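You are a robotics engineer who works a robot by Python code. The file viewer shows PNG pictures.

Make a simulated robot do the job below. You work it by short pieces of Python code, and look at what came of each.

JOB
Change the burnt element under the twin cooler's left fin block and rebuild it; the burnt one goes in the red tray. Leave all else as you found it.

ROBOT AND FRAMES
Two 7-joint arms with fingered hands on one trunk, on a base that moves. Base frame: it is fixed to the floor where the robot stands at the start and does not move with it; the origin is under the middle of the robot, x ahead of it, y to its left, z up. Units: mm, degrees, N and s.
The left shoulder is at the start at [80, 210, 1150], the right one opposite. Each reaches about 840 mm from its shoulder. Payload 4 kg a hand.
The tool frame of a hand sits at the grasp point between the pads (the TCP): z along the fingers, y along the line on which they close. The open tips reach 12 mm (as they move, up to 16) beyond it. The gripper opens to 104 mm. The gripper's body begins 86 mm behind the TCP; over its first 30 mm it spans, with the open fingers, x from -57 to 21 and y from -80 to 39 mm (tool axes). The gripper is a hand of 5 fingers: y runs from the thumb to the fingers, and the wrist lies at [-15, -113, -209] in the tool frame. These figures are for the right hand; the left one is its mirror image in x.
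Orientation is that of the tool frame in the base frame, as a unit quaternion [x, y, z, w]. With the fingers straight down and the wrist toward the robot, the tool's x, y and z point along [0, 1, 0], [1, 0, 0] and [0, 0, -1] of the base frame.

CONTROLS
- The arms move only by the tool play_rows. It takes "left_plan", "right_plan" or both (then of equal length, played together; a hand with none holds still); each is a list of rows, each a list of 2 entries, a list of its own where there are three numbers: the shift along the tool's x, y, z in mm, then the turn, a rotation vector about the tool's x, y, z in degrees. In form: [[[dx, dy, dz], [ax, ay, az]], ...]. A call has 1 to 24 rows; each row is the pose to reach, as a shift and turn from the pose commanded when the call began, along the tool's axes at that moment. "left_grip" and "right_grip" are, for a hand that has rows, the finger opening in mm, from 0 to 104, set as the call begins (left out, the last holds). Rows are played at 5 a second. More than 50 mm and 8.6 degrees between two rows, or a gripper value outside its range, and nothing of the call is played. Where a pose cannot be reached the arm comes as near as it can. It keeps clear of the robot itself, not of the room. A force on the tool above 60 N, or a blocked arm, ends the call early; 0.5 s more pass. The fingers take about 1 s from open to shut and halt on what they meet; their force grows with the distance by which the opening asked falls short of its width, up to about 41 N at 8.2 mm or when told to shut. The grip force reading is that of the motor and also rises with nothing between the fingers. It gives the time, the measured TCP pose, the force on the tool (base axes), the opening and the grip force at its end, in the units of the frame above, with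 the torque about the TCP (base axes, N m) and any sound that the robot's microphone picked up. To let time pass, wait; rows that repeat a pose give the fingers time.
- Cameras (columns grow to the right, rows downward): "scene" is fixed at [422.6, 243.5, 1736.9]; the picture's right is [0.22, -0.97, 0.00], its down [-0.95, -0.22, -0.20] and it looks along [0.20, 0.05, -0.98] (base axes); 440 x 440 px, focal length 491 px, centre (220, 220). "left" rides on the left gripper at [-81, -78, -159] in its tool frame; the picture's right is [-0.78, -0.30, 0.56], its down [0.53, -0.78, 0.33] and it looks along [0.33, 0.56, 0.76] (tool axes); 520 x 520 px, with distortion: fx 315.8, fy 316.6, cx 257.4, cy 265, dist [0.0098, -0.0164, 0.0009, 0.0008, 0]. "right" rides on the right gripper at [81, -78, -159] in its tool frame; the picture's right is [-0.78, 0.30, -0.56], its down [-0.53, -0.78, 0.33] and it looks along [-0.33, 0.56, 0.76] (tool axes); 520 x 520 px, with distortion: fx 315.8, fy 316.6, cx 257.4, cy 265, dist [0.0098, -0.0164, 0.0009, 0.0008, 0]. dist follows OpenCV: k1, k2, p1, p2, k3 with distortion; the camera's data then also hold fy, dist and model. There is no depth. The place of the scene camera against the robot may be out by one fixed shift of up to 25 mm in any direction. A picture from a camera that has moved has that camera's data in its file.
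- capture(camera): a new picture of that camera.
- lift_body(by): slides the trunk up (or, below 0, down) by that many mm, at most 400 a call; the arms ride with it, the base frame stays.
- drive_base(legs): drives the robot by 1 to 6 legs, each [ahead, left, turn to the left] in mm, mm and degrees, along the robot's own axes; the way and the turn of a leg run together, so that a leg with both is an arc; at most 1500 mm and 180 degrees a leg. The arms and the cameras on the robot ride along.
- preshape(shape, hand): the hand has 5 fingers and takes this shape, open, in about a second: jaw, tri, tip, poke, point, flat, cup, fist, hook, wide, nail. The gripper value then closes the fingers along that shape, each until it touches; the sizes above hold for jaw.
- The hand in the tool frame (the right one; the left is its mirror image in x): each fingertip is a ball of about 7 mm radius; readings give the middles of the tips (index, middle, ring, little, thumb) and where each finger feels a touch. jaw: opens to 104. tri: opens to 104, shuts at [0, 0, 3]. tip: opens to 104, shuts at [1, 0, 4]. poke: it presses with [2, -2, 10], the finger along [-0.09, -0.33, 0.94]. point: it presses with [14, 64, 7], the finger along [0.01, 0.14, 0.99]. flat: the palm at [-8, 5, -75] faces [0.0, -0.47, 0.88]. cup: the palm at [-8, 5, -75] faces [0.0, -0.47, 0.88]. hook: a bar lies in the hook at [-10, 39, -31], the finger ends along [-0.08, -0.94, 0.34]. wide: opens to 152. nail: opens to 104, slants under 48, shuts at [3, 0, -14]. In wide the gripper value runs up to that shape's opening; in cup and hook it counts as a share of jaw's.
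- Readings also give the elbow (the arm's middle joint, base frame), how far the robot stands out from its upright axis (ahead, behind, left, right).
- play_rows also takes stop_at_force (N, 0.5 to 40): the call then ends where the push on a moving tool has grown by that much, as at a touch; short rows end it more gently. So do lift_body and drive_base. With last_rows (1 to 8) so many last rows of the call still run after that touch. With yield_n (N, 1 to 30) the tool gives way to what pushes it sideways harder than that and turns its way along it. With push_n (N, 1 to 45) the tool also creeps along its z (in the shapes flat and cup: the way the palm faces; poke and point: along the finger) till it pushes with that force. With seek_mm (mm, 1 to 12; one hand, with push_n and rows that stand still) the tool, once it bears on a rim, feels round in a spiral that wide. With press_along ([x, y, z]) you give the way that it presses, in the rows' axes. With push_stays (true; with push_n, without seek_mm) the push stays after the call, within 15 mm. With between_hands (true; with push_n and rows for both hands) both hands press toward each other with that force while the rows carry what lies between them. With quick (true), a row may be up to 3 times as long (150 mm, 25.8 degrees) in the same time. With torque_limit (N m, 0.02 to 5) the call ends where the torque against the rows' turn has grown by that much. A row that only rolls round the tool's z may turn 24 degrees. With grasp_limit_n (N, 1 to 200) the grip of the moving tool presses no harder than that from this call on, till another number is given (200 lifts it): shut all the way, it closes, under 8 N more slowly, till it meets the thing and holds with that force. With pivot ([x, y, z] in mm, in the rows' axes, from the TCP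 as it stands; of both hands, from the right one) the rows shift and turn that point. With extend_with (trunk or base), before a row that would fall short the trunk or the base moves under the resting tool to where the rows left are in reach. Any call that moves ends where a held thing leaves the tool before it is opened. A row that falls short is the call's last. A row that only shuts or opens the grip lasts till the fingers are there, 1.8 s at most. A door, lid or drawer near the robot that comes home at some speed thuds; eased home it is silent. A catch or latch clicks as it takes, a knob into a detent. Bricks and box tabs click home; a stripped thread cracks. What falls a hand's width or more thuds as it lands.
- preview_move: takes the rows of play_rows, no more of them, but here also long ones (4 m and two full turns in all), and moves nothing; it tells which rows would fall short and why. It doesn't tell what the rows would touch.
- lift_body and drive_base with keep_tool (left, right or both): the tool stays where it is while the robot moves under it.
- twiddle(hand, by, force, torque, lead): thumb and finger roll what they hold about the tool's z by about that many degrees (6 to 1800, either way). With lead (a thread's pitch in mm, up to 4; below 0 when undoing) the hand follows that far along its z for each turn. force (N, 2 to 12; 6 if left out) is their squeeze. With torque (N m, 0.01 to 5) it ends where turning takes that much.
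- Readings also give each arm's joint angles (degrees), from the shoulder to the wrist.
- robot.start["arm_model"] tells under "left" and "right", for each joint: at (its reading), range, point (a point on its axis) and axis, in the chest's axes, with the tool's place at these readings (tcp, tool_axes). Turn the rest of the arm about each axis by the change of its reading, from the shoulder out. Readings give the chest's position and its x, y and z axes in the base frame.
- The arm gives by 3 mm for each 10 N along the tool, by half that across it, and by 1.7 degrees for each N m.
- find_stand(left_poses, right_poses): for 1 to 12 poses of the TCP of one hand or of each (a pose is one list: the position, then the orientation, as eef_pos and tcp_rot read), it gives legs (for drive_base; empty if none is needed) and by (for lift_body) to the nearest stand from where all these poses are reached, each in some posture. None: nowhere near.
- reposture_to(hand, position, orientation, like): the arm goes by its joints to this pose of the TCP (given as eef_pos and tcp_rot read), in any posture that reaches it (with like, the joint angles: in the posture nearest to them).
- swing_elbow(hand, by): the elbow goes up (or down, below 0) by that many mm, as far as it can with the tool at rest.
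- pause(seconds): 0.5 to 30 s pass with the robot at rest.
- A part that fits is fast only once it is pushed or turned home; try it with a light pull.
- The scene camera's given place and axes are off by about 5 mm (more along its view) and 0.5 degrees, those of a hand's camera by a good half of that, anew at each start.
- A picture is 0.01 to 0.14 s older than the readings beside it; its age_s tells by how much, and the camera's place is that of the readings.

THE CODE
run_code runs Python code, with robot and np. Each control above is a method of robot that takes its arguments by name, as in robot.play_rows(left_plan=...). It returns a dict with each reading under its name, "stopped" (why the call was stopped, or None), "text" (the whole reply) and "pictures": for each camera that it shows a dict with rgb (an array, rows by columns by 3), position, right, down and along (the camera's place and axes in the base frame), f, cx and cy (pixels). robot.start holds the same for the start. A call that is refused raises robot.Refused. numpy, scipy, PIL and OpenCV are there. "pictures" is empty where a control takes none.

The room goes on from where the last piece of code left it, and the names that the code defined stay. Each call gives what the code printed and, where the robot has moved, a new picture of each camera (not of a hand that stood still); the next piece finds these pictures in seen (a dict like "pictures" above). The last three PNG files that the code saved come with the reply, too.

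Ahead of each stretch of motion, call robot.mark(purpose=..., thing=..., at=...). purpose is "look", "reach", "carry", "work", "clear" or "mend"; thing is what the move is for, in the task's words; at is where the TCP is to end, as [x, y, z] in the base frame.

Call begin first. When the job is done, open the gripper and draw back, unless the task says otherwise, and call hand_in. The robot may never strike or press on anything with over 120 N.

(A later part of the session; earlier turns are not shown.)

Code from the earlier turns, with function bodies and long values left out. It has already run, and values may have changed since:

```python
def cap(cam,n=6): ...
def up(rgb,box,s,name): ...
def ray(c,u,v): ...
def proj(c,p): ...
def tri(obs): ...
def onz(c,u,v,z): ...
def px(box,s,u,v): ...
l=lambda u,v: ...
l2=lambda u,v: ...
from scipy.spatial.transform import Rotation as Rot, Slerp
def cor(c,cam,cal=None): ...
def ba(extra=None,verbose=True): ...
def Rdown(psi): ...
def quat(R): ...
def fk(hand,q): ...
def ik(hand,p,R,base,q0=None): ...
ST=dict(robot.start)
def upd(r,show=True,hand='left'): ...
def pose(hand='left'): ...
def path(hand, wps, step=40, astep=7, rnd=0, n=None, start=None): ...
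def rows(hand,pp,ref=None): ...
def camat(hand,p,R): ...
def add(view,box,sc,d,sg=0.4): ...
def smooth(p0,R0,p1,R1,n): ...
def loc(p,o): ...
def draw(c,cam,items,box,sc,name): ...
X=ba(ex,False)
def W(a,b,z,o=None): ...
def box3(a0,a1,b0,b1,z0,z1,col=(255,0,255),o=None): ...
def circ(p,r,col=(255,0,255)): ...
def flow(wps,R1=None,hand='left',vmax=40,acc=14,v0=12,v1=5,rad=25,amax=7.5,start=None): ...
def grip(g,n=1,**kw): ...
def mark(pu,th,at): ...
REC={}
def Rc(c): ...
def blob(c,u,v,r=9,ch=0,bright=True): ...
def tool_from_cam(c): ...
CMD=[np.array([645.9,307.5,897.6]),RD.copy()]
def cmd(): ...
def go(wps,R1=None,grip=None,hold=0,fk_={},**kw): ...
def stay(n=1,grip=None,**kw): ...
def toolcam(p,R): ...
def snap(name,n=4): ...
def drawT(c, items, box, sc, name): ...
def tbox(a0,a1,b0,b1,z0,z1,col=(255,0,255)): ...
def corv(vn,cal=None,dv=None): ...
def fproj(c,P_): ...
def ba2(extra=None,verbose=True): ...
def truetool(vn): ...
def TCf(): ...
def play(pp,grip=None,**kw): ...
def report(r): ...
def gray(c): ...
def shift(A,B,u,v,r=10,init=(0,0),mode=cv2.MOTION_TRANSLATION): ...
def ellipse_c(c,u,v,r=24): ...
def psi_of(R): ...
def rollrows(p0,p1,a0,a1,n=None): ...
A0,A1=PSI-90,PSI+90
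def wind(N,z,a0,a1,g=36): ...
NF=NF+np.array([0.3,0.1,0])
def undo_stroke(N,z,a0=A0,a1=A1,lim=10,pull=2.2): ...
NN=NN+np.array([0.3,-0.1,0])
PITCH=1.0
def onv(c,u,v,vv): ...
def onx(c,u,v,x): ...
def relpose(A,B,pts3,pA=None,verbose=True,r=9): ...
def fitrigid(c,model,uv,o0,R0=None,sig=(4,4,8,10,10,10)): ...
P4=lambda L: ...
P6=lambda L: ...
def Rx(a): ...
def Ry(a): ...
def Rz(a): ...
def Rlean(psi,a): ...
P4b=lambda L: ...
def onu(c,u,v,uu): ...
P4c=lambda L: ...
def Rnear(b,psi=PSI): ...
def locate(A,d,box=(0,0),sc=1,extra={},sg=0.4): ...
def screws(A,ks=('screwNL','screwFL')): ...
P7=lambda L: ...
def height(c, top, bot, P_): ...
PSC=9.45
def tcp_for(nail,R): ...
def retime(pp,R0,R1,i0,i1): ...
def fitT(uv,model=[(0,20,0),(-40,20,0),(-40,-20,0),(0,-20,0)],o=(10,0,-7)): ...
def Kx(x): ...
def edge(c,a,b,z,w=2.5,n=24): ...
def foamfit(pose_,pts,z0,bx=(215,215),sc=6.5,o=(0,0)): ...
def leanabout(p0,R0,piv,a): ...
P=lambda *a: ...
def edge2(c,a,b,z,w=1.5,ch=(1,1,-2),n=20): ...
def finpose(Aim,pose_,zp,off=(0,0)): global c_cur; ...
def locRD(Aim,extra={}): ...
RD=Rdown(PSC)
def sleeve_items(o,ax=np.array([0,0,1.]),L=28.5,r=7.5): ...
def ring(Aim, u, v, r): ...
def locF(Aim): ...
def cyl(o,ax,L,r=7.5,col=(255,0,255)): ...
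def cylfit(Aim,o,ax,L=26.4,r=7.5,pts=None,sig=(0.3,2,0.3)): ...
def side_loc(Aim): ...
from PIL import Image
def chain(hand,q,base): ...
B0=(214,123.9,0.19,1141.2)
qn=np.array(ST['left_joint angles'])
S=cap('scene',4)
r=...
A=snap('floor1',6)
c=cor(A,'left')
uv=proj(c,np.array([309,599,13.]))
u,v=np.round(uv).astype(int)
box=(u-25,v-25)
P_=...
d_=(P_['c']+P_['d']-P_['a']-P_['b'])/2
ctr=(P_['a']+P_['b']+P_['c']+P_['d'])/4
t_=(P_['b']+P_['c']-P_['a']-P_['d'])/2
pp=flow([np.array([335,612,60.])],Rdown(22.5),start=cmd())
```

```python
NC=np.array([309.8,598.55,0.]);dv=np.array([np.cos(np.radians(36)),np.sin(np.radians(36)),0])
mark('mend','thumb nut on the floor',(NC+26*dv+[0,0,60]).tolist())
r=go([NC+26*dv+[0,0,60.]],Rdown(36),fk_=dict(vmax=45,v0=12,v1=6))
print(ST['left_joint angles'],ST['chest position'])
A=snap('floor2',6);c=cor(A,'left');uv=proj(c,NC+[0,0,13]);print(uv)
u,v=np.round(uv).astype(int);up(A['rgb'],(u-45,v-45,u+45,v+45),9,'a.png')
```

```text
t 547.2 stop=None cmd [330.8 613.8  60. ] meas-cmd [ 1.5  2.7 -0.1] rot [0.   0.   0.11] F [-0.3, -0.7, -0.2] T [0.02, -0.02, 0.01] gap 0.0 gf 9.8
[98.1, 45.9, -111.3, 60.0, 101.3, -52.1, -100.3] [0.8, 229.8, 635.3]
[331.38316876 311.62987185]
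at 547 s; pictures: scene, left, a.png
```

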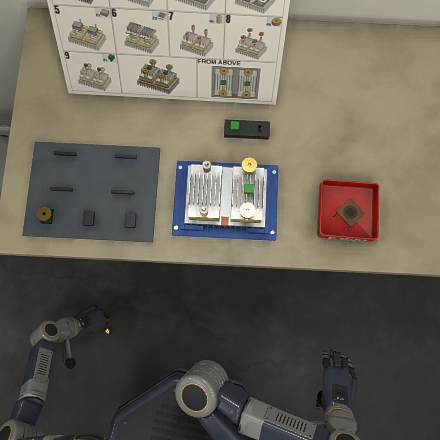

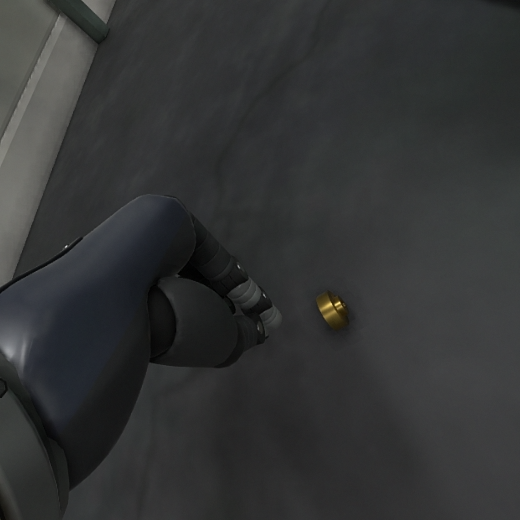

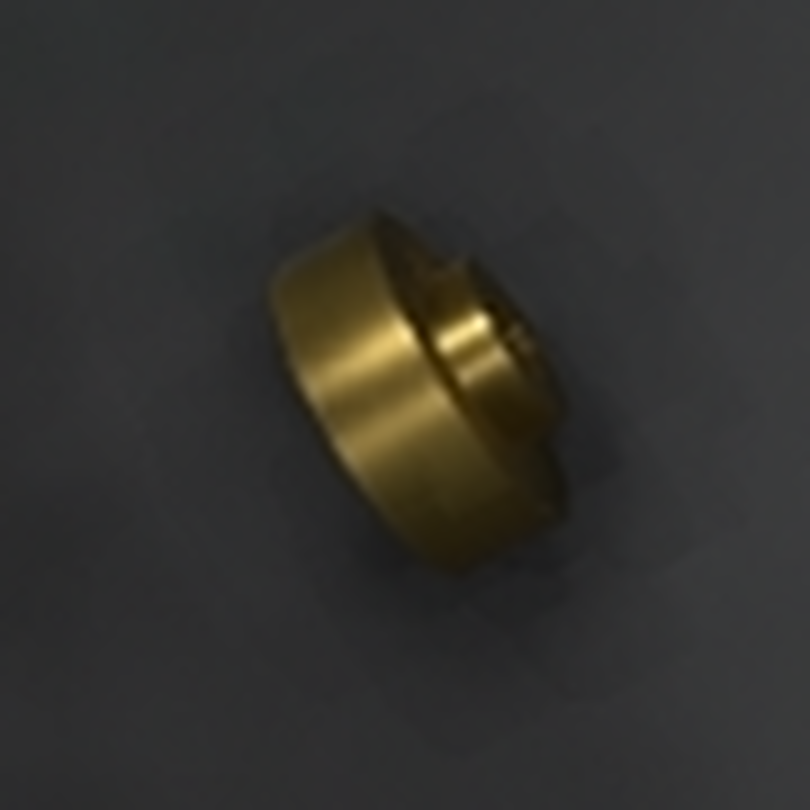

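```python
def tool_true(A): return tool_from_cam(A)
print(tool_from_cam(A)[0],A['cmd'][0])
import cv2
def overlay(A,curves,box,s,name,c=None):
    c=c or cor(A,'left');x0,y0,x1,y1=box
    im=np.array(Image.fromarray(np.clip(A['rgb'],0,255).astype(np.uint8)).crop(box).resize(((x1-x0)*s,(y1-y0)*s),Image.BICUBIC))
    for P_ in curves:
        uv=fproj(c,np.array(P_));q=((uv-[x0,y0]+0.5)*s-0.5)
        cv2.polylines(im,[np.round(q*16).astype(np.int32)],False,(0,255,255),1,cv2.LINE_AA,4)
    Image.fromarray(im).save(name)
def circ3(ctr,ax,r,n=48):
    ax=np.array(ax,float)/np.linalg.norm(ax);a=np.cross(ax,[0.01,0.02,1] if abs(ax[2])<0.9 else [1,0,0]);a/=np.linalg.norm(a);b=np.cross(ax,a)
    t=np.linspace(0,2*np.pi,n+1)[:,None];return ctr+r*(np.cos(t)*a+np.sin(t)*b)
cN=NC+[0,0,13.]
overlay(A,[circ3(cN+4.5*dv,dv,13),circ3(cN-4.5*dv,dv,13),circ3(cN-4.5*dv,dv,6.5),circ3(cN-8.5*dv,dv,6.5)],(u-45,v-45,u+45,v+45),9,'a.png')
```

```text
[330.2538652  615.91588616  61.93323682] [330.83444185 613.83241656  60.        ]
at 547 s; pictures: a.png
```

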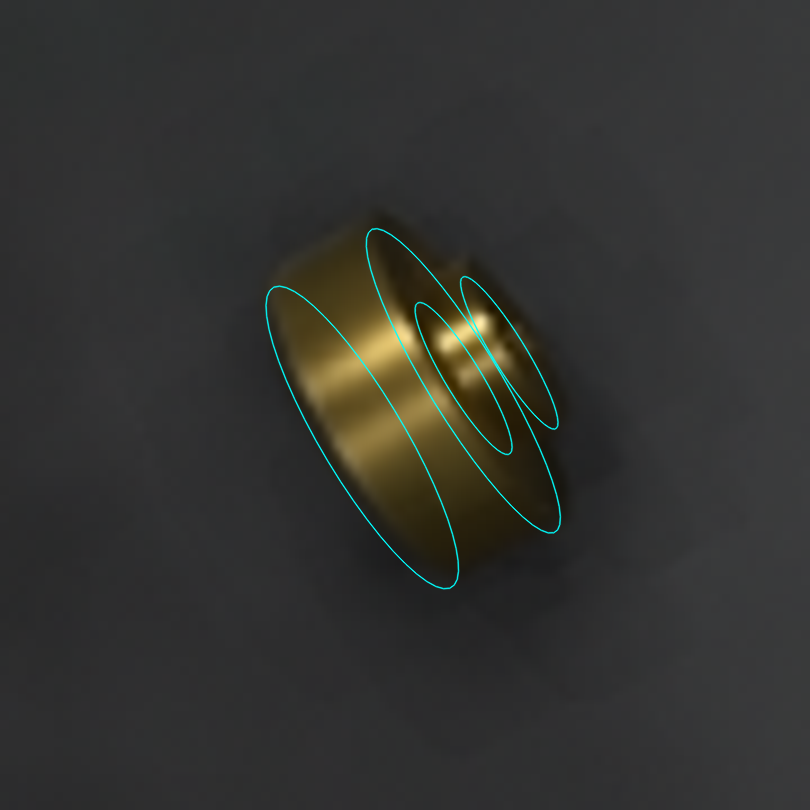

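```python
off=np.array([-0.7,-2.,0])
mark('mend','thumb nut on the floor',(NC+off+5*dv+[0,0,28]).tolist())
r=go([(NC+off+21*dv+[0,0,26.],8),(NC+off+5*dv+[0,0,28.],2.5)],Rdown(36),hold=2,fk_=dict(vmax=8,v0=5,v1=2,rad=5),stop_at_force=3)
A=snap('floor3',6);c=cor(A,'left');uv=proj(c,NC+[0,0,13]-12*dv);print(uv)
u,v=np.round(uv).astype(int);up(A['rgb'],(u-60,v-60,u+60,v+60),7,'a.png')
```

```text
t 550.7 stop=None cmd [313.1 599.5  28. ] meas-cmd [1.4 2.3 1.8] rot [0.   0.   0.11] F [0.07, 0.07, -0.18] T [0.01, -0.01, -0.01] gap 0.0 gf 9.8
[300.02386294 309.75534697]
at 551 s; pictures: scene, left, a.png
```

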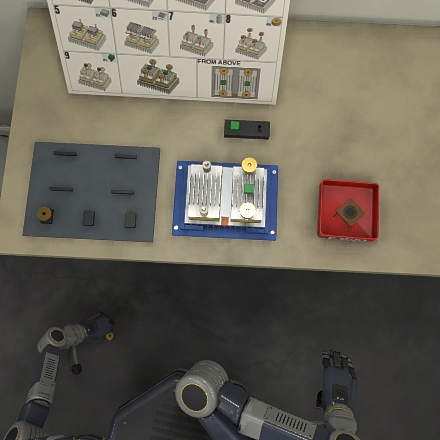

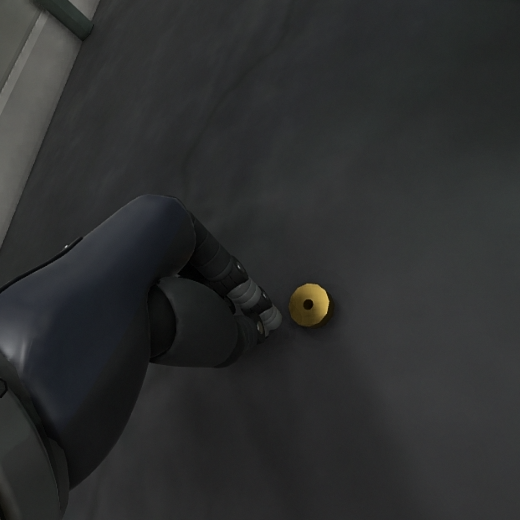

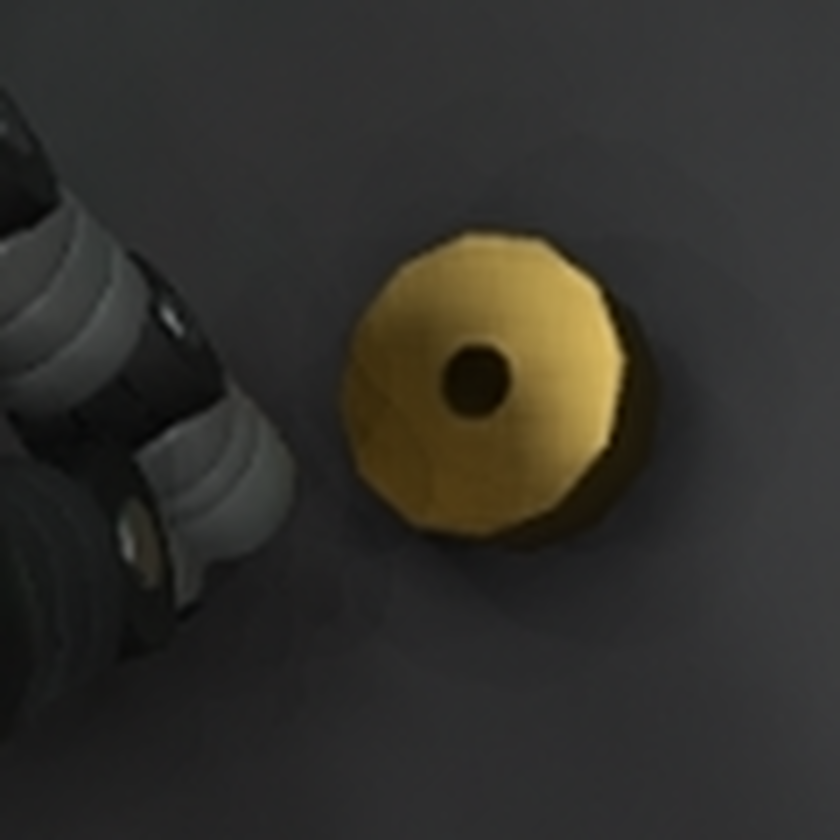

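```python
uvh=px((u-60,v-60),7,477,381);NC2=onz(c,*uvh,13.);print(NC2,tool_from_cam(A)[0]-A['cmd'][0])
Rg=Rdown(36)
tgt=NC2-Rg@np.array([2.,0.5,0])+off;tgt[2]=48
mark('mend','thumb nut on the floor',tgt.tolist())
r=go([cmd()[0]+[-3,-2,12],tgt],Rg,fk_=dict(vmax=14,v0=8,v1=5,rad=10))
r=upd(robot.preshape(shape='tri',hand='left'))
print(r['left_fingertips'])
A=snap('floor4',6)
```

```text
[295.6 587.4  13. ] [1.29204401 2.5940664  0.87566282]
t 552.1 stop=None cmd [293.  584.6  48. ] meas-cmd [0.5 1.3 0.3] rot [0.   0.   0.25] F [0.3, 0.8, -0.7] T [-0.03, 0.0, 0.01] gap 0.0 gf 9.6
t 553.0 stop None | p [293.5 585.7  48.2] psi 36.00 zax [ 0.  0. -1.] F [-0.1, 0.2, -1.2] T [0.0, 0.0, 0.05] gap 96.0 gf 0.0
[[-7.5, 55.1, 4.5], [9.2, 52.1, 4.2], [25.5, -7.0, -55.9], [36.2, -8.4, -62.3], [-0.2, -57.0, 1.8]]
at 553 s; pictures: scene, left
```

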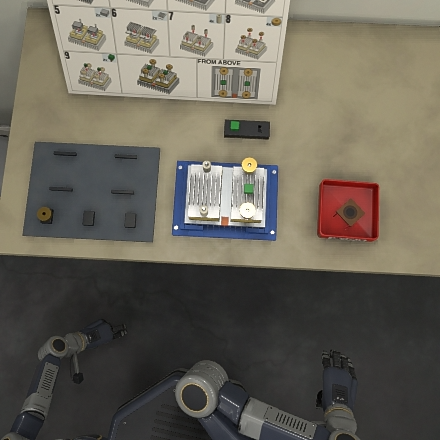

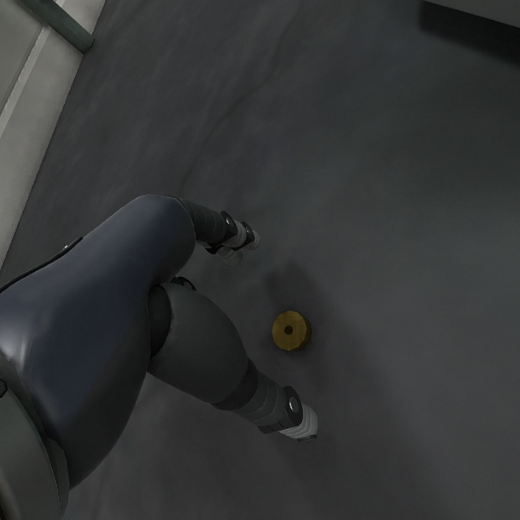

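```python
def intool(A,uv,ztool):
    c=cor(toolcam(np.zeros(3),np.eye(3)),'left');return onz(c,uv[0],uv[1],ztool)
c=cor(A,'left');uv=proj(c,NC2);b_=blob(A,*uv,r=5,bright=False);print(uv,b_,onz(c,*b_,13.),intool(A,b_,48.5-13))
tgt=cmd()[0]+Rg@(intool(A,b_,48.5-13)*[1,1,0]-[0.8,0,0]);tgt[2]=28
mark('mend','thumb nut on the floor',(tgt*[1,1,0]+[0,0,13]).tolist())
r=go([tgt],Rg,grip=40,hold=2,fk_=dict(vmax=7,v0=5,v1=3))
print(ST['left_fingertips'])
A=snap('floor5',6);c=cor(A,'left');uv=proj(c,NC2);b_=blob(A,*uv,r=5,bright=False);print(uv,b_,onz(c,*b_,13.),intool(A,b_,28.5-13))
up(A['rgb'],(200,250,340,390),6,'a.png')
```

```text
[289.20682671 330.09528673] [288.2  329.73] [296.4 587.3  13. ] [ 2.6  0.7 35.5]
t 554.6 stop=None cmd [294.9 585.1  28. ] meas-cmd [2.  1.2 0.7] rot [0. 0. 0.] F [-0.05, -0.16, 0.22] T [-0.01, 0.01, 0.01] gap 42.0 gf 4.8
[[-8.1, 26.1, 4.7], [9.9, 26.7, 4.2], [25.5, -7.0, -55.9], [36.2, -8.4, -62.3], [0.1, -28.9, 3.4]]
[276.8510151  324.69118653] [276.72 324.17] [295.8 587.1  13. ] [ 0.2 -0.5 15.5]
at 555 s; pictures: scene, left, a.png
```

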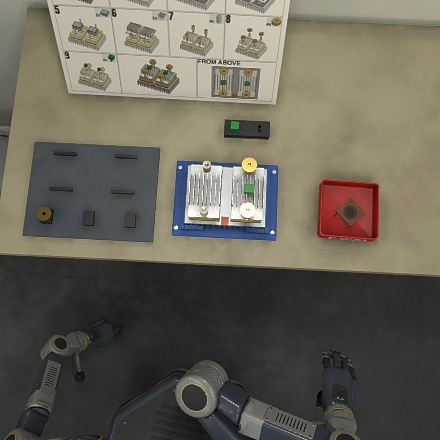

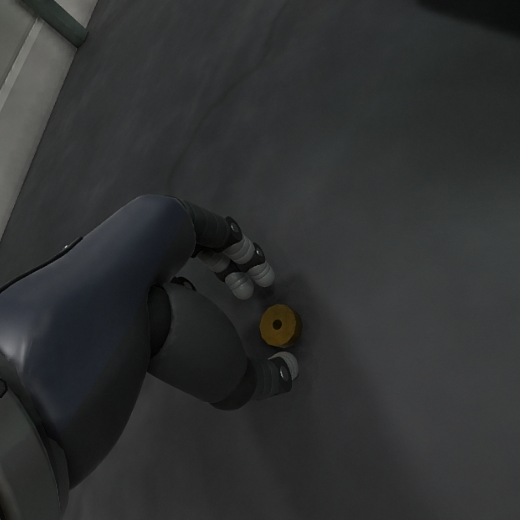

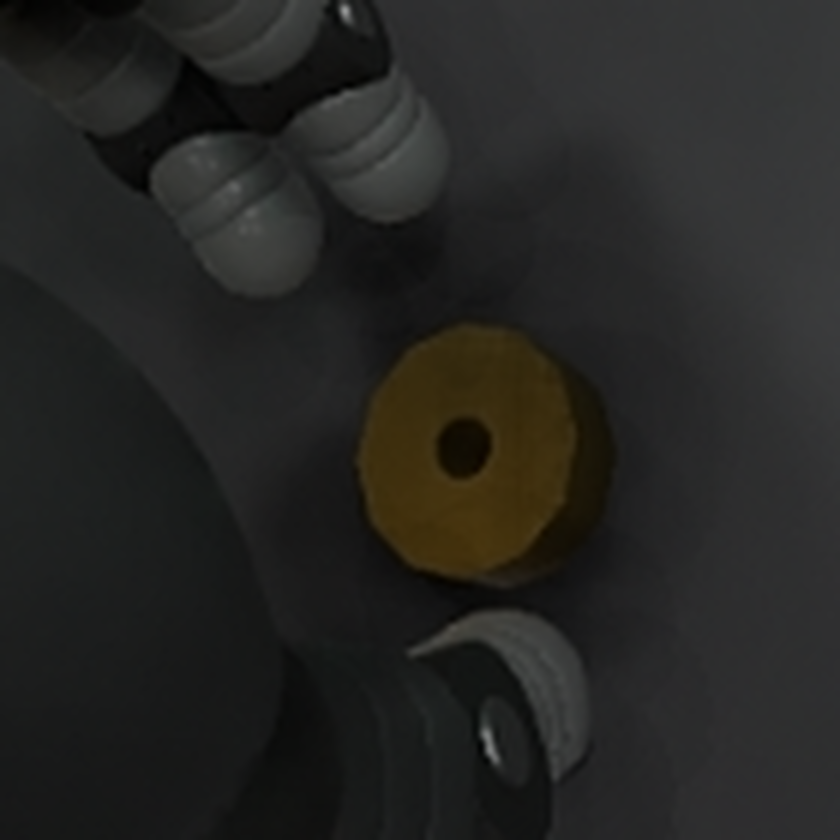

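```python
p=cmd()[0]+Rg@np.array([-0.3,-0.3,0])
pp=[(p*[1,1,0]+[0,0,z],Rg) for z in (23,19,16.5,14.5,13.5,12.5,11.7,11,10.3,9.6,9)]
r=play(pp,stop_at_force=2)
print(ST['left_fingertips'],ST.get('left_touch'))
A=snap('floor6',6);c=cor(A,'left');uv=proj(c,NC2);b_=blob(A,*uv,r=5,bright=False);print(uv,b_,intool(A,b_,0))
up(A['rgb'],(200,250,340,390),6,'a.png')
```

```text
planned end [294.4 585.2   9. ]
t 557.1 stop=stopped in row 10 (left hand): the force on the tool changed by as much as was asked; the commanded pose now lies on the row's line, as far along as the tool got cmd [294.4 585.2  11. ] meas-cmd [1.9 2.6 0. ] rot [0. 0. 0.] F [0.2, -0.1, 0.3] T [-0.01, -0.03, 0.01] gap 41.3 gf 0.0
[[-7.9, 26.9, 3.7], [9.9, 26.7, 4.2], [25.3, -7.0, -55.4], [35.9, -8.0, -61.2], [0.2, -28.7, 2.7]] [[-0.4, 11.8, 3.3], None, None, None, [-0.2, -13.0, 3.2]]
[262.56112309 317.29937612] [262.42 316.32] [0.2 1.6 0. ]
at 557 s; pictures: scene, left, a.png
```

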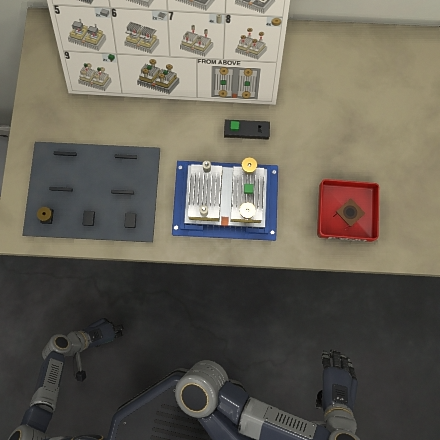

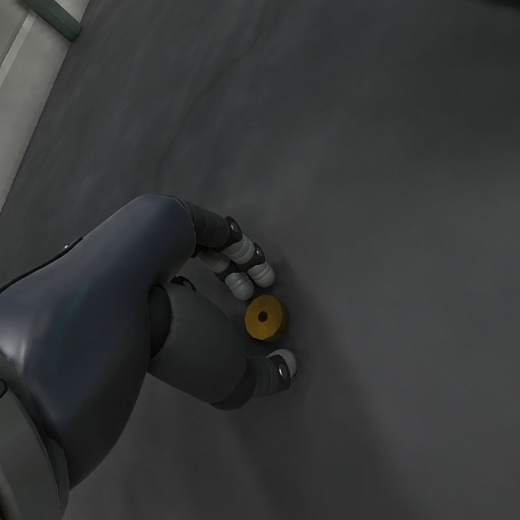

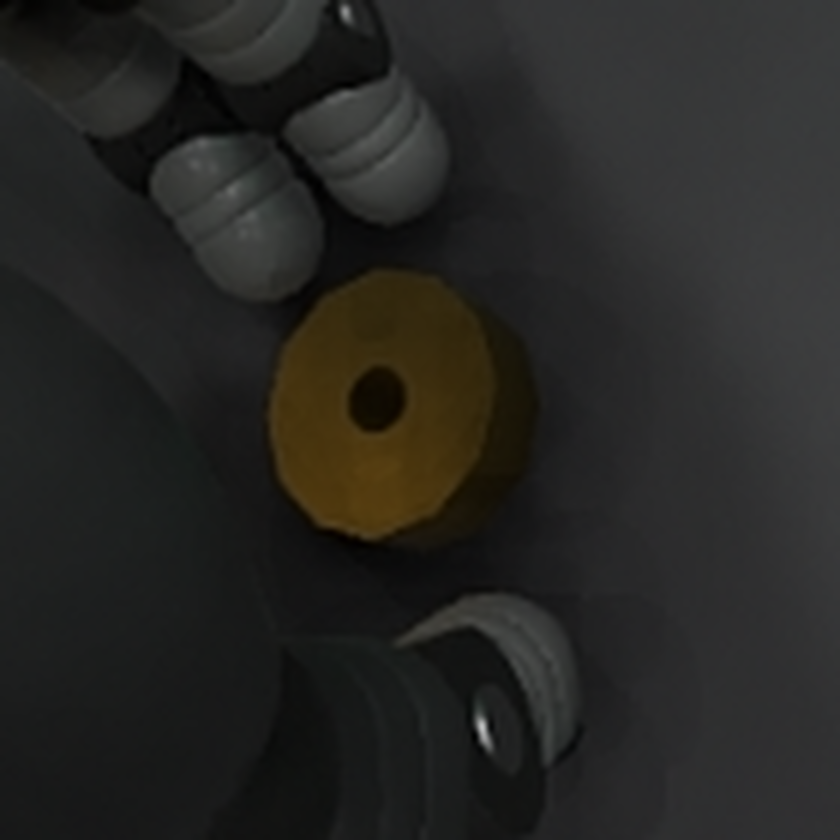

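```python
p=cmd()[0]+Rg@np.array([-0.5,1.0,0])+[0,0,0.8]
r=play([(p,Rg)]*5,grip=0,grasp_limit_n=10)
print(ST['left_fingertips'],r.get('left_touch'))
A=snap('floor7',6);c=cor(A,'left');uv=proj(c,NC2);b_=blob(A,*uv,r=5,bright=False);print(uv,b_,intool(A,b_,0))
up(A['rgb'],(200,250,340,390),6,'a.png')
```

```text
t 558.6 stop=None cmd [294.6 584.1  11.8] meas-cmd [ 0.7  2.3 -0.1] rot [0. 0. 0.] F [-0.05, -0.01, 0.2] T [-0.01, 0.04, 0.0] gap 20.9 gf 10.3
    {'left_touch': [[-5.3, 12.5, 4.0], [6.5, 11.9, 3.6], None, None, [0.4, -12.6, 3.1]]}
[[-8.7, 15.9, 4.2], [9.2, 15.8, 5.1], [25.0, -7.4, -57.1], [36.0, -8.2, -62.7], [-0.4, -18.9, 3.3]] [[-5.3, 12.5, 4.0], [6.5, 11.9, 3.6], None, None, [0.4, -12.6, 3.1]]
[264.31180948 318.77868795] [262.78 318.64] [0.4 0.2 0. ]
at 559 s; pictures: scene, left, a.png
```

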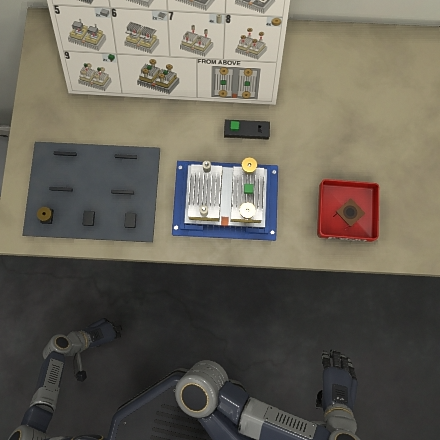

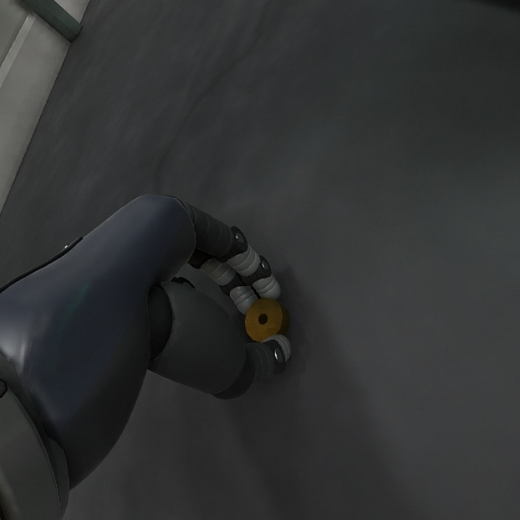

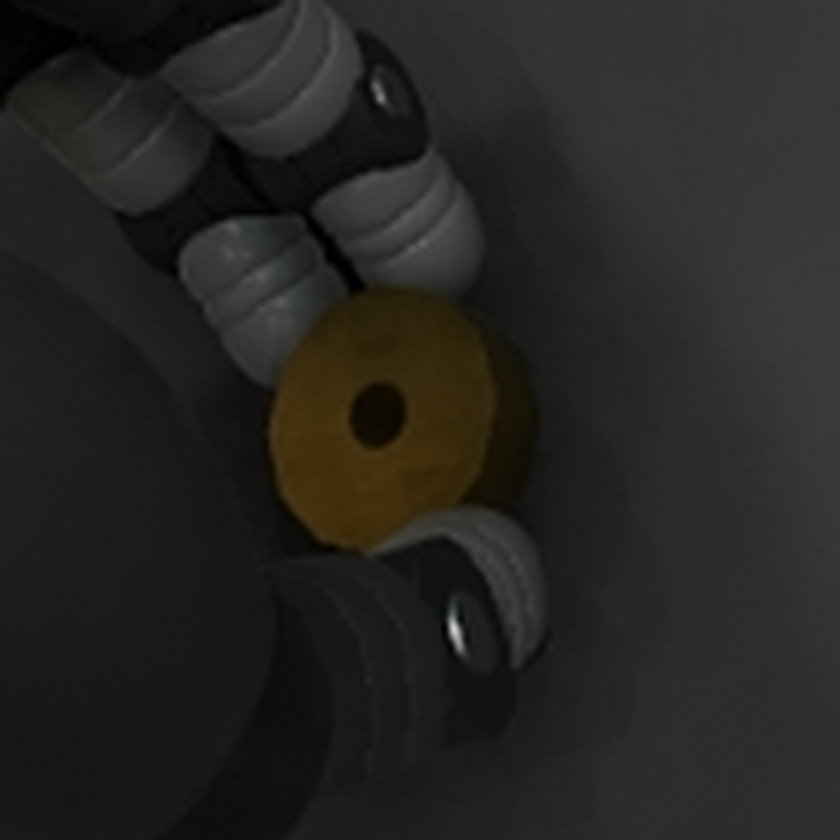

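```python
p=cmd()[0]
mark('mend','thumb nut',(p+[0,0,20]).tolist())
r=play([(p+[0,0,z],Rg) for z in (2,6,12,18,21,21,21,21)])
print(ST['left_fingertips'])
A=snap('floor8',6);print(blob(A,263,318.5,r=5,bright=False))
up(A['rgb'],(200,250,340,390),6,'a.png')
```

```text
t 560.3 stop=None cmd [294.6 584.1  32.8] meas-cmd [0.2 1.1 0.5] rot [0. 0. 0.] F [0.06, -0.26, -0.21] T [-0.02, -0.02, 0.01] gap 19.1 gf 10.4
    {'left_touch': [[-4.2, 12.3, 3.3], [5.6, 12.5, 4.6], None, None, [-0.1, -13.1, 3.0]]}
[[-9.6, 15.0, 3.9], [9.2, 15.8, 5.1], [25.5, -4.9, -64.2], [36.1, -6.0, -69.5], [0.4, -18.6, 2.9]]
[262.58 317.34]
at 560 s; pictures: scene, left, a.png
```

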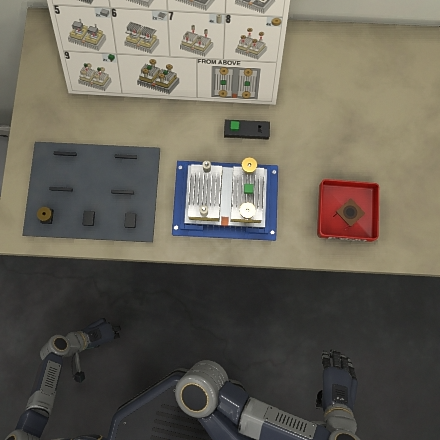

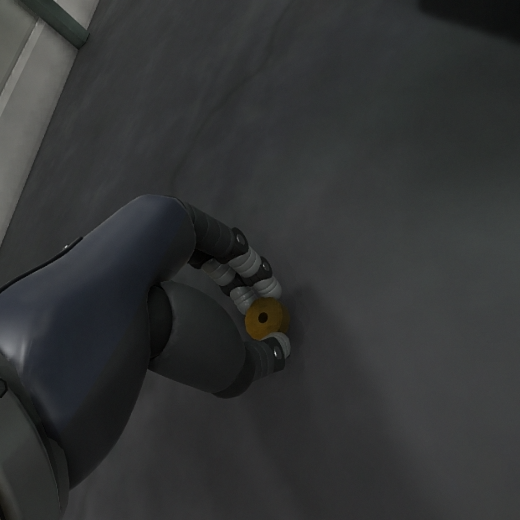

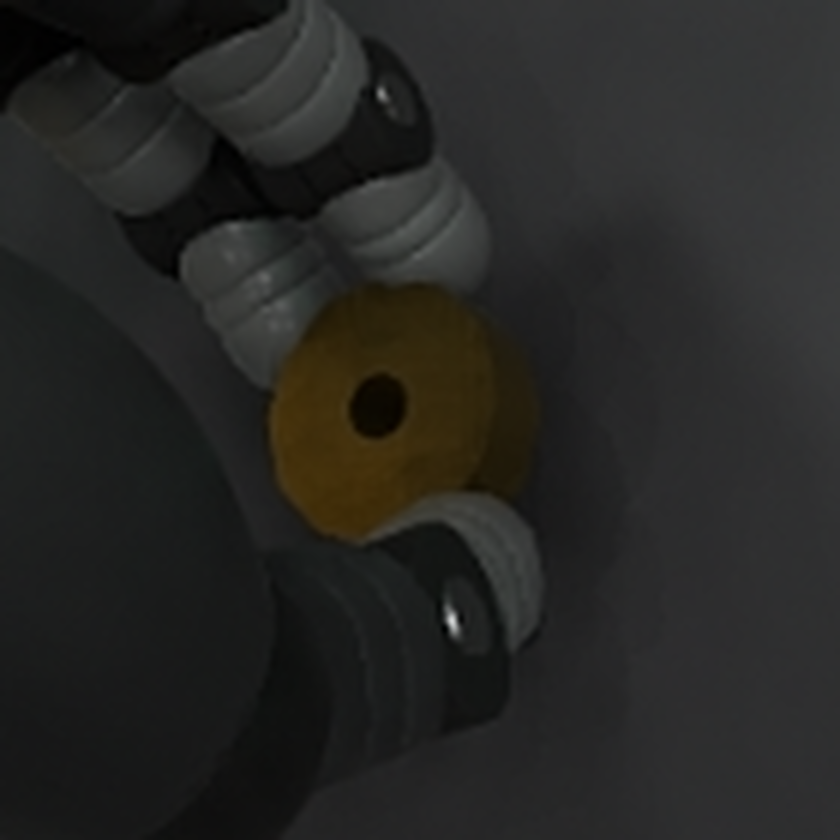

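```python
r=upd(robot.pause(seconds=1.5),False);report(r)
print(ST['left_fingertips'])
B=snap('floor9',6);print(blob(B,263,318,r=5,bright=False))
a_=np.hstack([REC[k]['rgb'][255:375,215:325] for k in('floor7','floor8','floor9')])
Image.fromarray(np.clip(a_*1.8,0,255).astype(np.uint8)).resize((330*4,120*4),Image.BICUBIC).save('a.png')
```

```text
t 561.8 stop=None cmd [294.6 584.1  32.8] meas-cmd [0.2 1.2 0.6] rot [0. 0. 0.] F [0.04, -0.01, -0.53] T [-0.02, 0.0, -0.01] gap 19.1 gf 9.4
    {'left_touch': [[-5.8, 12.3, 3.7], [5.4, 11.4, 3.9], None, None, [0.1, -13.3, 2.8]]}
[[-9.6, 15.0, 3.9], [9.2, 15.8, 5.1], [25.5, -4.9, -64.2], [36.1, -6.0, -69.5], [0.4, -18.6, 2.9]]
[262.59 317.34]
at 562 s; pictures: scene, a.png
```

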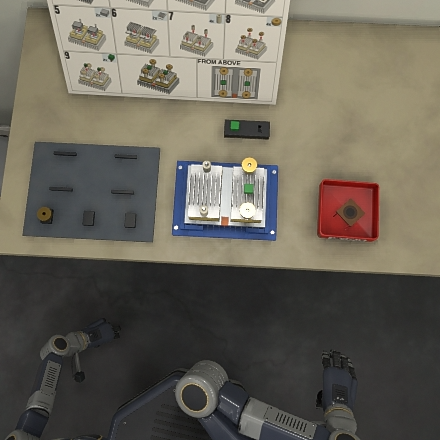

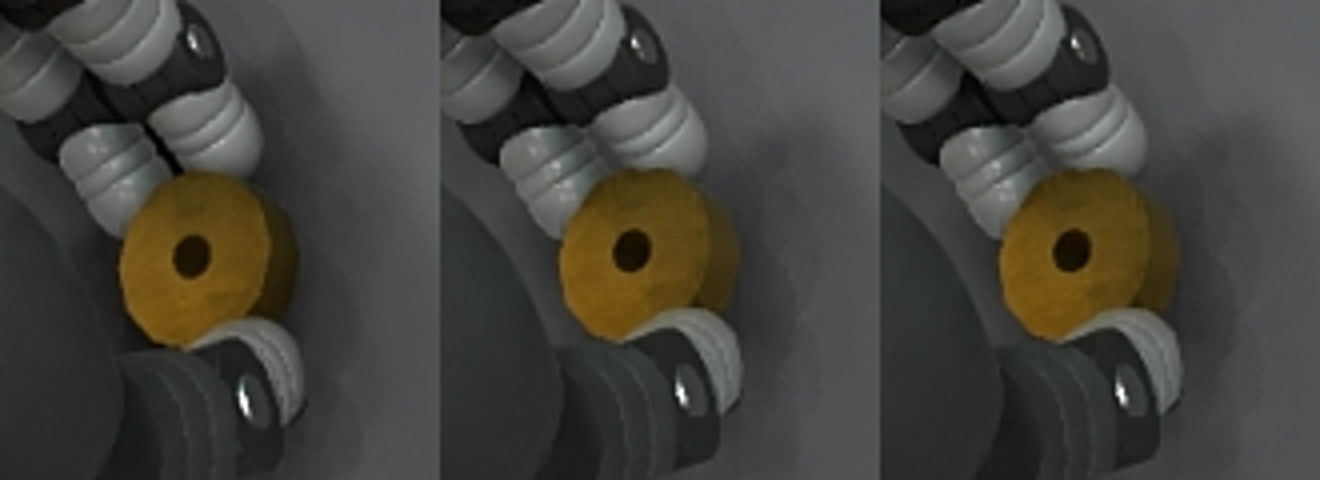

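```python
for k,v in REC.items():
    if 'nut' in k.lower() and isinstance(v,dict):
        p,R=v['cmd'];print(k,p.round(1),round(np.degrees(np.arctan2(R[1,0],R[0,0])),1),'true' in v and (v['true'][0]-p).round(1))
print(NN,NF,A0,A1,PITCH,{k:np.round(v,1).tolist() for k,v in X.items()})
for ps in (A1,RD is not None and PSC,A0):
    print(ps,ik('left',[606.2,301.7,905],Rdown(ps),B0,qn))
print(ST['left_joint angles'])
for ps in (36,60,99):
  print(ps,ik('left',[335,430,450],Rdown(ps),(-0.5,229.8,-0.2,635),ST['left_joint angles']))
```

```text
nutF_hover [686.9 315.6 922. ] 9.2 False
nutF_0 [687.  315.6 901.7] 9.2 False
nutF_1 [687.  315.6 901.7] 9.2 False
nutF_2 [687.  315.6 901.7] 9.2 False
nutF_3 [686.8 315.3 905.6] -80.7 False
nutF_4 [687.  315.5 907.4] 99.2 False
nutF_5 [687.3 315.6 907.9] 99.2 False
nutF_over_ped [546.9 600.  830. ] 9.2 False
nutF_on_ped [549.4 599.3 825.9] 9.2 False
nutN_hover [606.  301.9 920. ] -80.8 False
nutN_1 [605.4 302.8 901.6] 99.2 False
nutN_2 [605.4 302.8 904. ] 99.2 False
nutN_5 [605.7 302.7 906.2] 99.2 False
nutN_free [605.7 302.7 908.2] 99.2 False
nutN_up [605.7 302.7 917.2] 99.2 False
nutN_on_ped [562.3 518.2 826.7] 9.2 False
[605.72589092 302.71812427   0.        ] [687.25700229 315.6311891    0.        ] -80.75 99.25 1.0 {'boardL': [801.0, 630.0, 806.8], 'boardR': [868.6, 215.1, 804.2], 'boardTL': [947.8, 651.9, 1065.9], 'elFL': [594.8, 468.1, 820.3], 'elFR': [606.1, 429.7, 820.2], 'elNL': [556.4, 456.9, 820.3], 'elNR': [567.5, 418.6, 820.3], 'finLn': [614.4, 331.3, 886.4], 'finRn': [622.8, 277.7, 886.9], 'greenL': [645.6, 308.7, 899.6], 'greenR': [658.4, 233.8, 898.1], 'holderL': [797.3, 285.7, 816.8], 'holderR': [806.1, 236.1, 816.8], 'hsFL': [694.9, 354.3, 835.9], 'hsNL': [585.4, 335.9, 836.1], 'matFR': [728.2, 421.3, 804.9], 'matNR':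 [541.5, 389.9, 805.0], 'nutLF': [686.6, 315.7, 904.0], 'nutLN': [605.7, 302.0, 903.9], 'nutRF': [699.2, 240.7, 903.9], 'nutRN': [618.3, 227.2, 903.9], 'orange': [604.3, 263.2, 835.5], 'pedL': [546.0, 598.1, 815.8], 'pedM': [558.9, 518.8, 815.8], 'plFL': [689.9, 344.4, 864.6], 'plFR': [699.0, 289.2, 864.9], 'plNL': [593.6, 329.3, 864.9], 'plNR': [602.1, 274.0, 865.0], 'railRF': [694.7, 480.9, 812.6], 'railRN': [623.5, 469.1, 812.6], 'screwFL': [696.4, 372.4, 807.9], 'screwFR': [727.0, 190.4, 807.8], 'screwNL': [578.0, 352.2, 807.8], 'screwNR': [608.4, 170.8, 807.8], 'railLF': [674.9, 598.9, 812.6], 'railLN': [603.9, 586.9, 812.6], 'studF': [686.7, 315.7, 900.0], 'studN': [606.2, 301.7, 899.9], 'fiFL': [674.3, 342.2, 861.3], 'fiFR': [682.7, 287.1, 860.9], 'fiNL': [609.3, 331.4, 860.5], 'fiNR': [617.8, 276.4, 860.8], 'foFL': [689.6, 344.4, 861.2], 'foNL': [593.4, 329.0, 860.8], 'foNR': [602.3, 274.0, 861.1], 'spFL': [662.6, 331.7, 860.8], 'spFR': [668.5, 292.9, 860.5], 'spNL': [624.3, 324.6, 860.0], 'spNR': [629.9, 287.4, 860.7], 'foFR': [697.8, 289.0, 862.0], 'bFL': [662.8, 332.1, 840.6], 'bFR': [669.2, 293.2, 841.4], 'bNL': [623.0, 325.5, 840.8], 'gFL': [688.9, 344.4, 841.6], 'gNL': [592.7, 329.3, 841.1], 'giFR': [683.1, 286.6, 841.1]}
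99.25 (array([ 57.,  87., -97., 132.,  46., -85.,  88.]), np.float64(0.0), array([ 438.,  594., 1128.]))
9.45 (array([ 68.,  72., -83., 107., 100., -75., -45.]), np.float64(0.0), array([ 377.,  604., 1046.]))
-80.75 (array([  36.,   92.,  -98.,   81.,  123., -105., -125.]), np.float64(0.0), array([ 521.,  526., 1155.]))
[105.6, 43.4, -120.3, 62.5, 100.8, -47.1, -103.2]
36 (array([ 85.,  70., -73., 129.,  93., -79., -13.]), np.float64(0.0), array([ 85., 718., 528.]))
60 (array([ 86.,  72., -74., 138.,  77., -78.,  18.]), np.float64(0.0), array([ 81., 723., 541.]))
99 (array([ 69.,  95., -82., 145.,  63., -88.,  86.]), np.float64(0.0), array([169., 723., 658.]))
at 562 s; pictures: none, as the robot has not moved
```

```python
mark('mend','thumb nut',[340,440,960])
pp=flow([np.array([298,580,200.]),np.array([338,440,455.])],Rg,start=cmd(),vmax=30,acc=7,v0=6,v1=5,rad=80)
print(len(pp),robot.preview_move(left_plan=rows('left',pp,cmd()))['text'])
r=play(pp)
print(ST['left_joint angles'],ST['chest position'],ST['stands out'])
B=snap('floor10',4);print(blob(B,263,318,r=5,bright=False))
```

```text
19 every row is in reach
left fingertips at the last pose, as now bent (base frame): [[341.0, 424.0, 451.0], [356.0, 434.0, 452.0], [356.0, 460.0, 521.0], [365.0, 468.0, 526.0], [328.0, 456.0, 452.0]]
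t 566.7 stop=None cmd [338. 440. 455.] meas-cmd [ 0.4  2.  -2. ] rot [0. 0. 0.] F [0.4, 0.5, -0.5] T [0.02, 0.03, 0.04] gap 18.5 gf 9.6
    {'left_touch': [[-6.5, 10.4, 3.1], [5.8, 10.9, 3.2], None, None, [-0.9, -13.1, 2.9]]}
[91.6, 102.6, -88.5, 127.8, 115.1, -48.7, -24.1] [0.8, 229.7, 635.7] [422.0, 270.0, 575.0, 325.0]
[263.34 318.01]
at 567 s; pictures: scene, left
```

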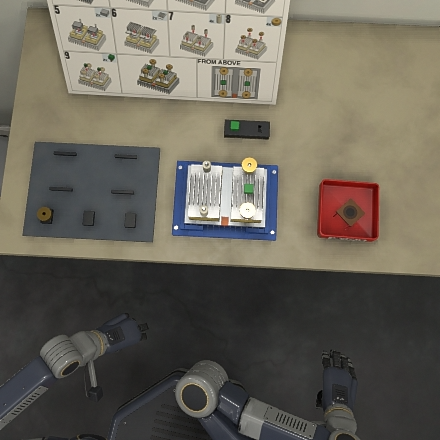

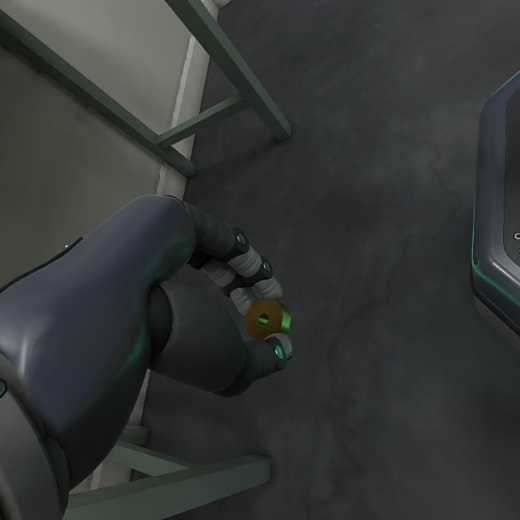

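```python
print(ST['left_fingertips'])
def strip(keys,box=(215,255,325,375),s=4,g=1.8,name='a.png'):
    a_=np.hstack([REC[k]['rgb'][box[1]:box[3],box[0]:box[2]] for k in keys])
    Image.fromarray(np.clip(a_*g,0,255).astype(np.uint8)).resize((a_.shape[1]*s,a_.shape[0]*s),Image.BICUBIC).save(name)
strip(('floor7','floor9','floor10'))
```

```text
[[-8.2, 14.0, 4.0], [8.9, 14.3, 4.2], [25.5, -4.9, -64.2], [36.1, -6.0, -69.5], [-0.4, -19.8, 3.8]]
at 567 s; pictures: a.png
```

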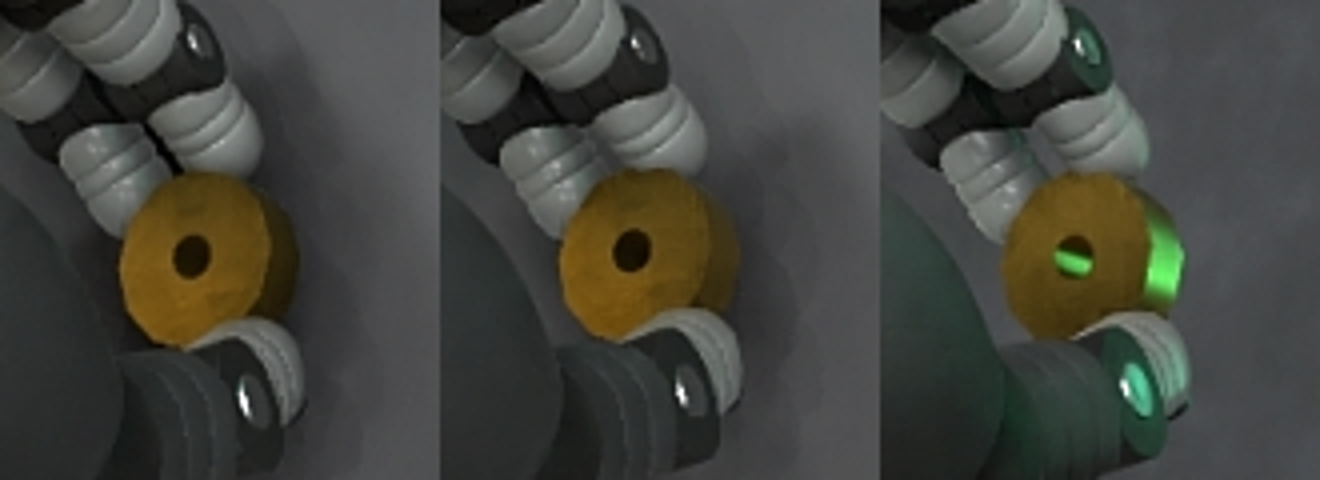

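```python
mark('mend','thumb nut',[338,440,961])
r=upd(robot.lift_body(by=400.))
if not r.get('stopped'):
    r=upd(robot.lift_body(by=106.))
for k in ('robot x, y, heading','right_eef_pos','left_elbow','chest position','left_joint angles','left_fingertips'): print(k,r[k])
CMD[0],CMD[1]=pose()
B=snap('floor11',4);strip(('floor7','floor10','floor11'))
```

```text
t 571.8 stop None | p [338.7 441.4 854. ] psi 36.00 zax [ 0.  0. -1.] F [0.0, 0.6, -0.1] T [0.0, -0.02, 0.0] gap 18.7 gf 9.3
    {'left_touch': [[-4.9, 11.4, 3.8], [5.9, 12.3, 3.4], None, None, [-0.4, -13.1, 3.2]]}
t 573.7 stop None | p [339.1 441.8 959.1] psi 36.00 zax [ 0.  0. -1.] F [0.2, -0.1, -1.2] T [-0.01, 0.03, 0.0] gap 18.7 gf 9.9
    {'left_touch': [[-5.2, 11.1, 4.7], [5.8, 12.3, 3.3], None, None, [-0.5, -13.4, 3.5]]}
robot x, y, heading [-1.7, 229.2, -0.4]
right_eef_pos [345.1, -34.2, 1019.6]
left_elbow [49.5, 735.7, 1207.3]
chest position [2.1, 231.1, 1142.7]
left_joint angles [91.7, 102.3, -88.6, 127.8, 114.9, -48.8, -24.1]
left_fingertips [[-9.2, 14.1, 3.7], [8.9, 14.3, 4.2], [25.5, -4.9, -64.2], [36.1, -6.0, -69.5], [-0.3, -18.0, 3.3]]
at 574 s; pictures: scene, right, left, a.png
```

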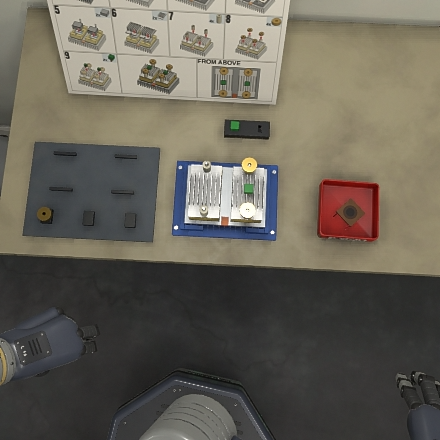

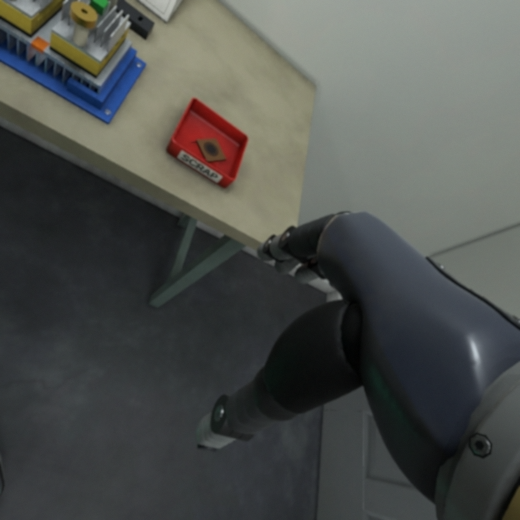

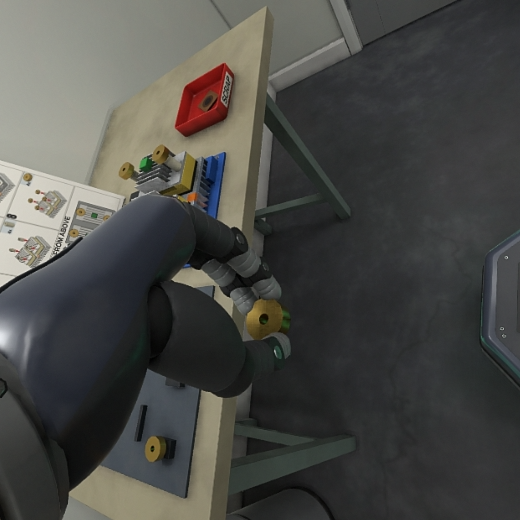

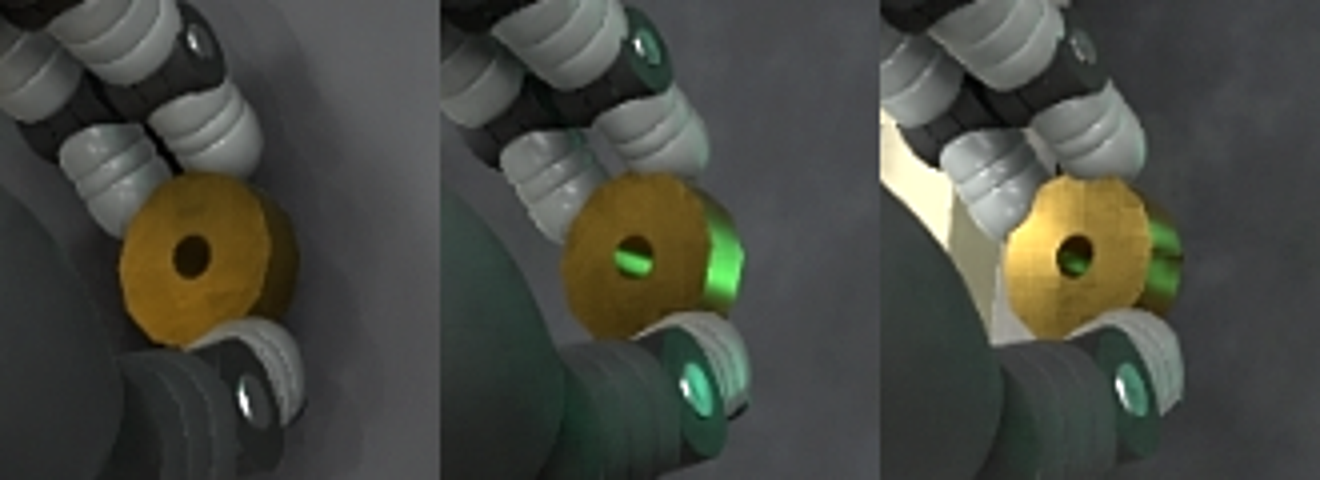

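```python
cT=cor(toolcam(np.zeros(3),np.eye(3)),'left')
print([fproj(cT,np.array(q,float)).round(2) for q in([0,0,0],[1,0,0],[0,1,0],[0,0,1])])
def nutcurves(ctr,tx=0,ty=0,R=13.1):
    ax=Rot.from_rotvec(np.radians([tx,ty,0])).apply([0,0,1.]);ctr=np.array(ctr,float)
    return [circ3(ctr,ax,R),circ3(ctr,ax,3.2),circ3(ctr+9*ax,ax,R)]
ims=[]
for k in('floor7','floor9','floor11'):
    Bk=dict(REC[k]);Bk['rgb']=np.clip(Bk['rgb']*(1.9 if k!='floor11' else 1.2),0,255)
    overlay(Bk,nutcurves([-0.2,-0.3,-1.2]),(235,288,300,353),8,'t.png',c=cT);ims.append(np.array(Image.open('t.png')))
Image.fromarray(np.hstack(ims)).save('a.png')
import os;os.remove('t.png')
```

```text
[array([263.45, 318.57]), array([262.14, 319.36]), array([262.94, 317.1 ]), array([264.35, 318.9 ])]
at 574 s; pictures: a.png
```

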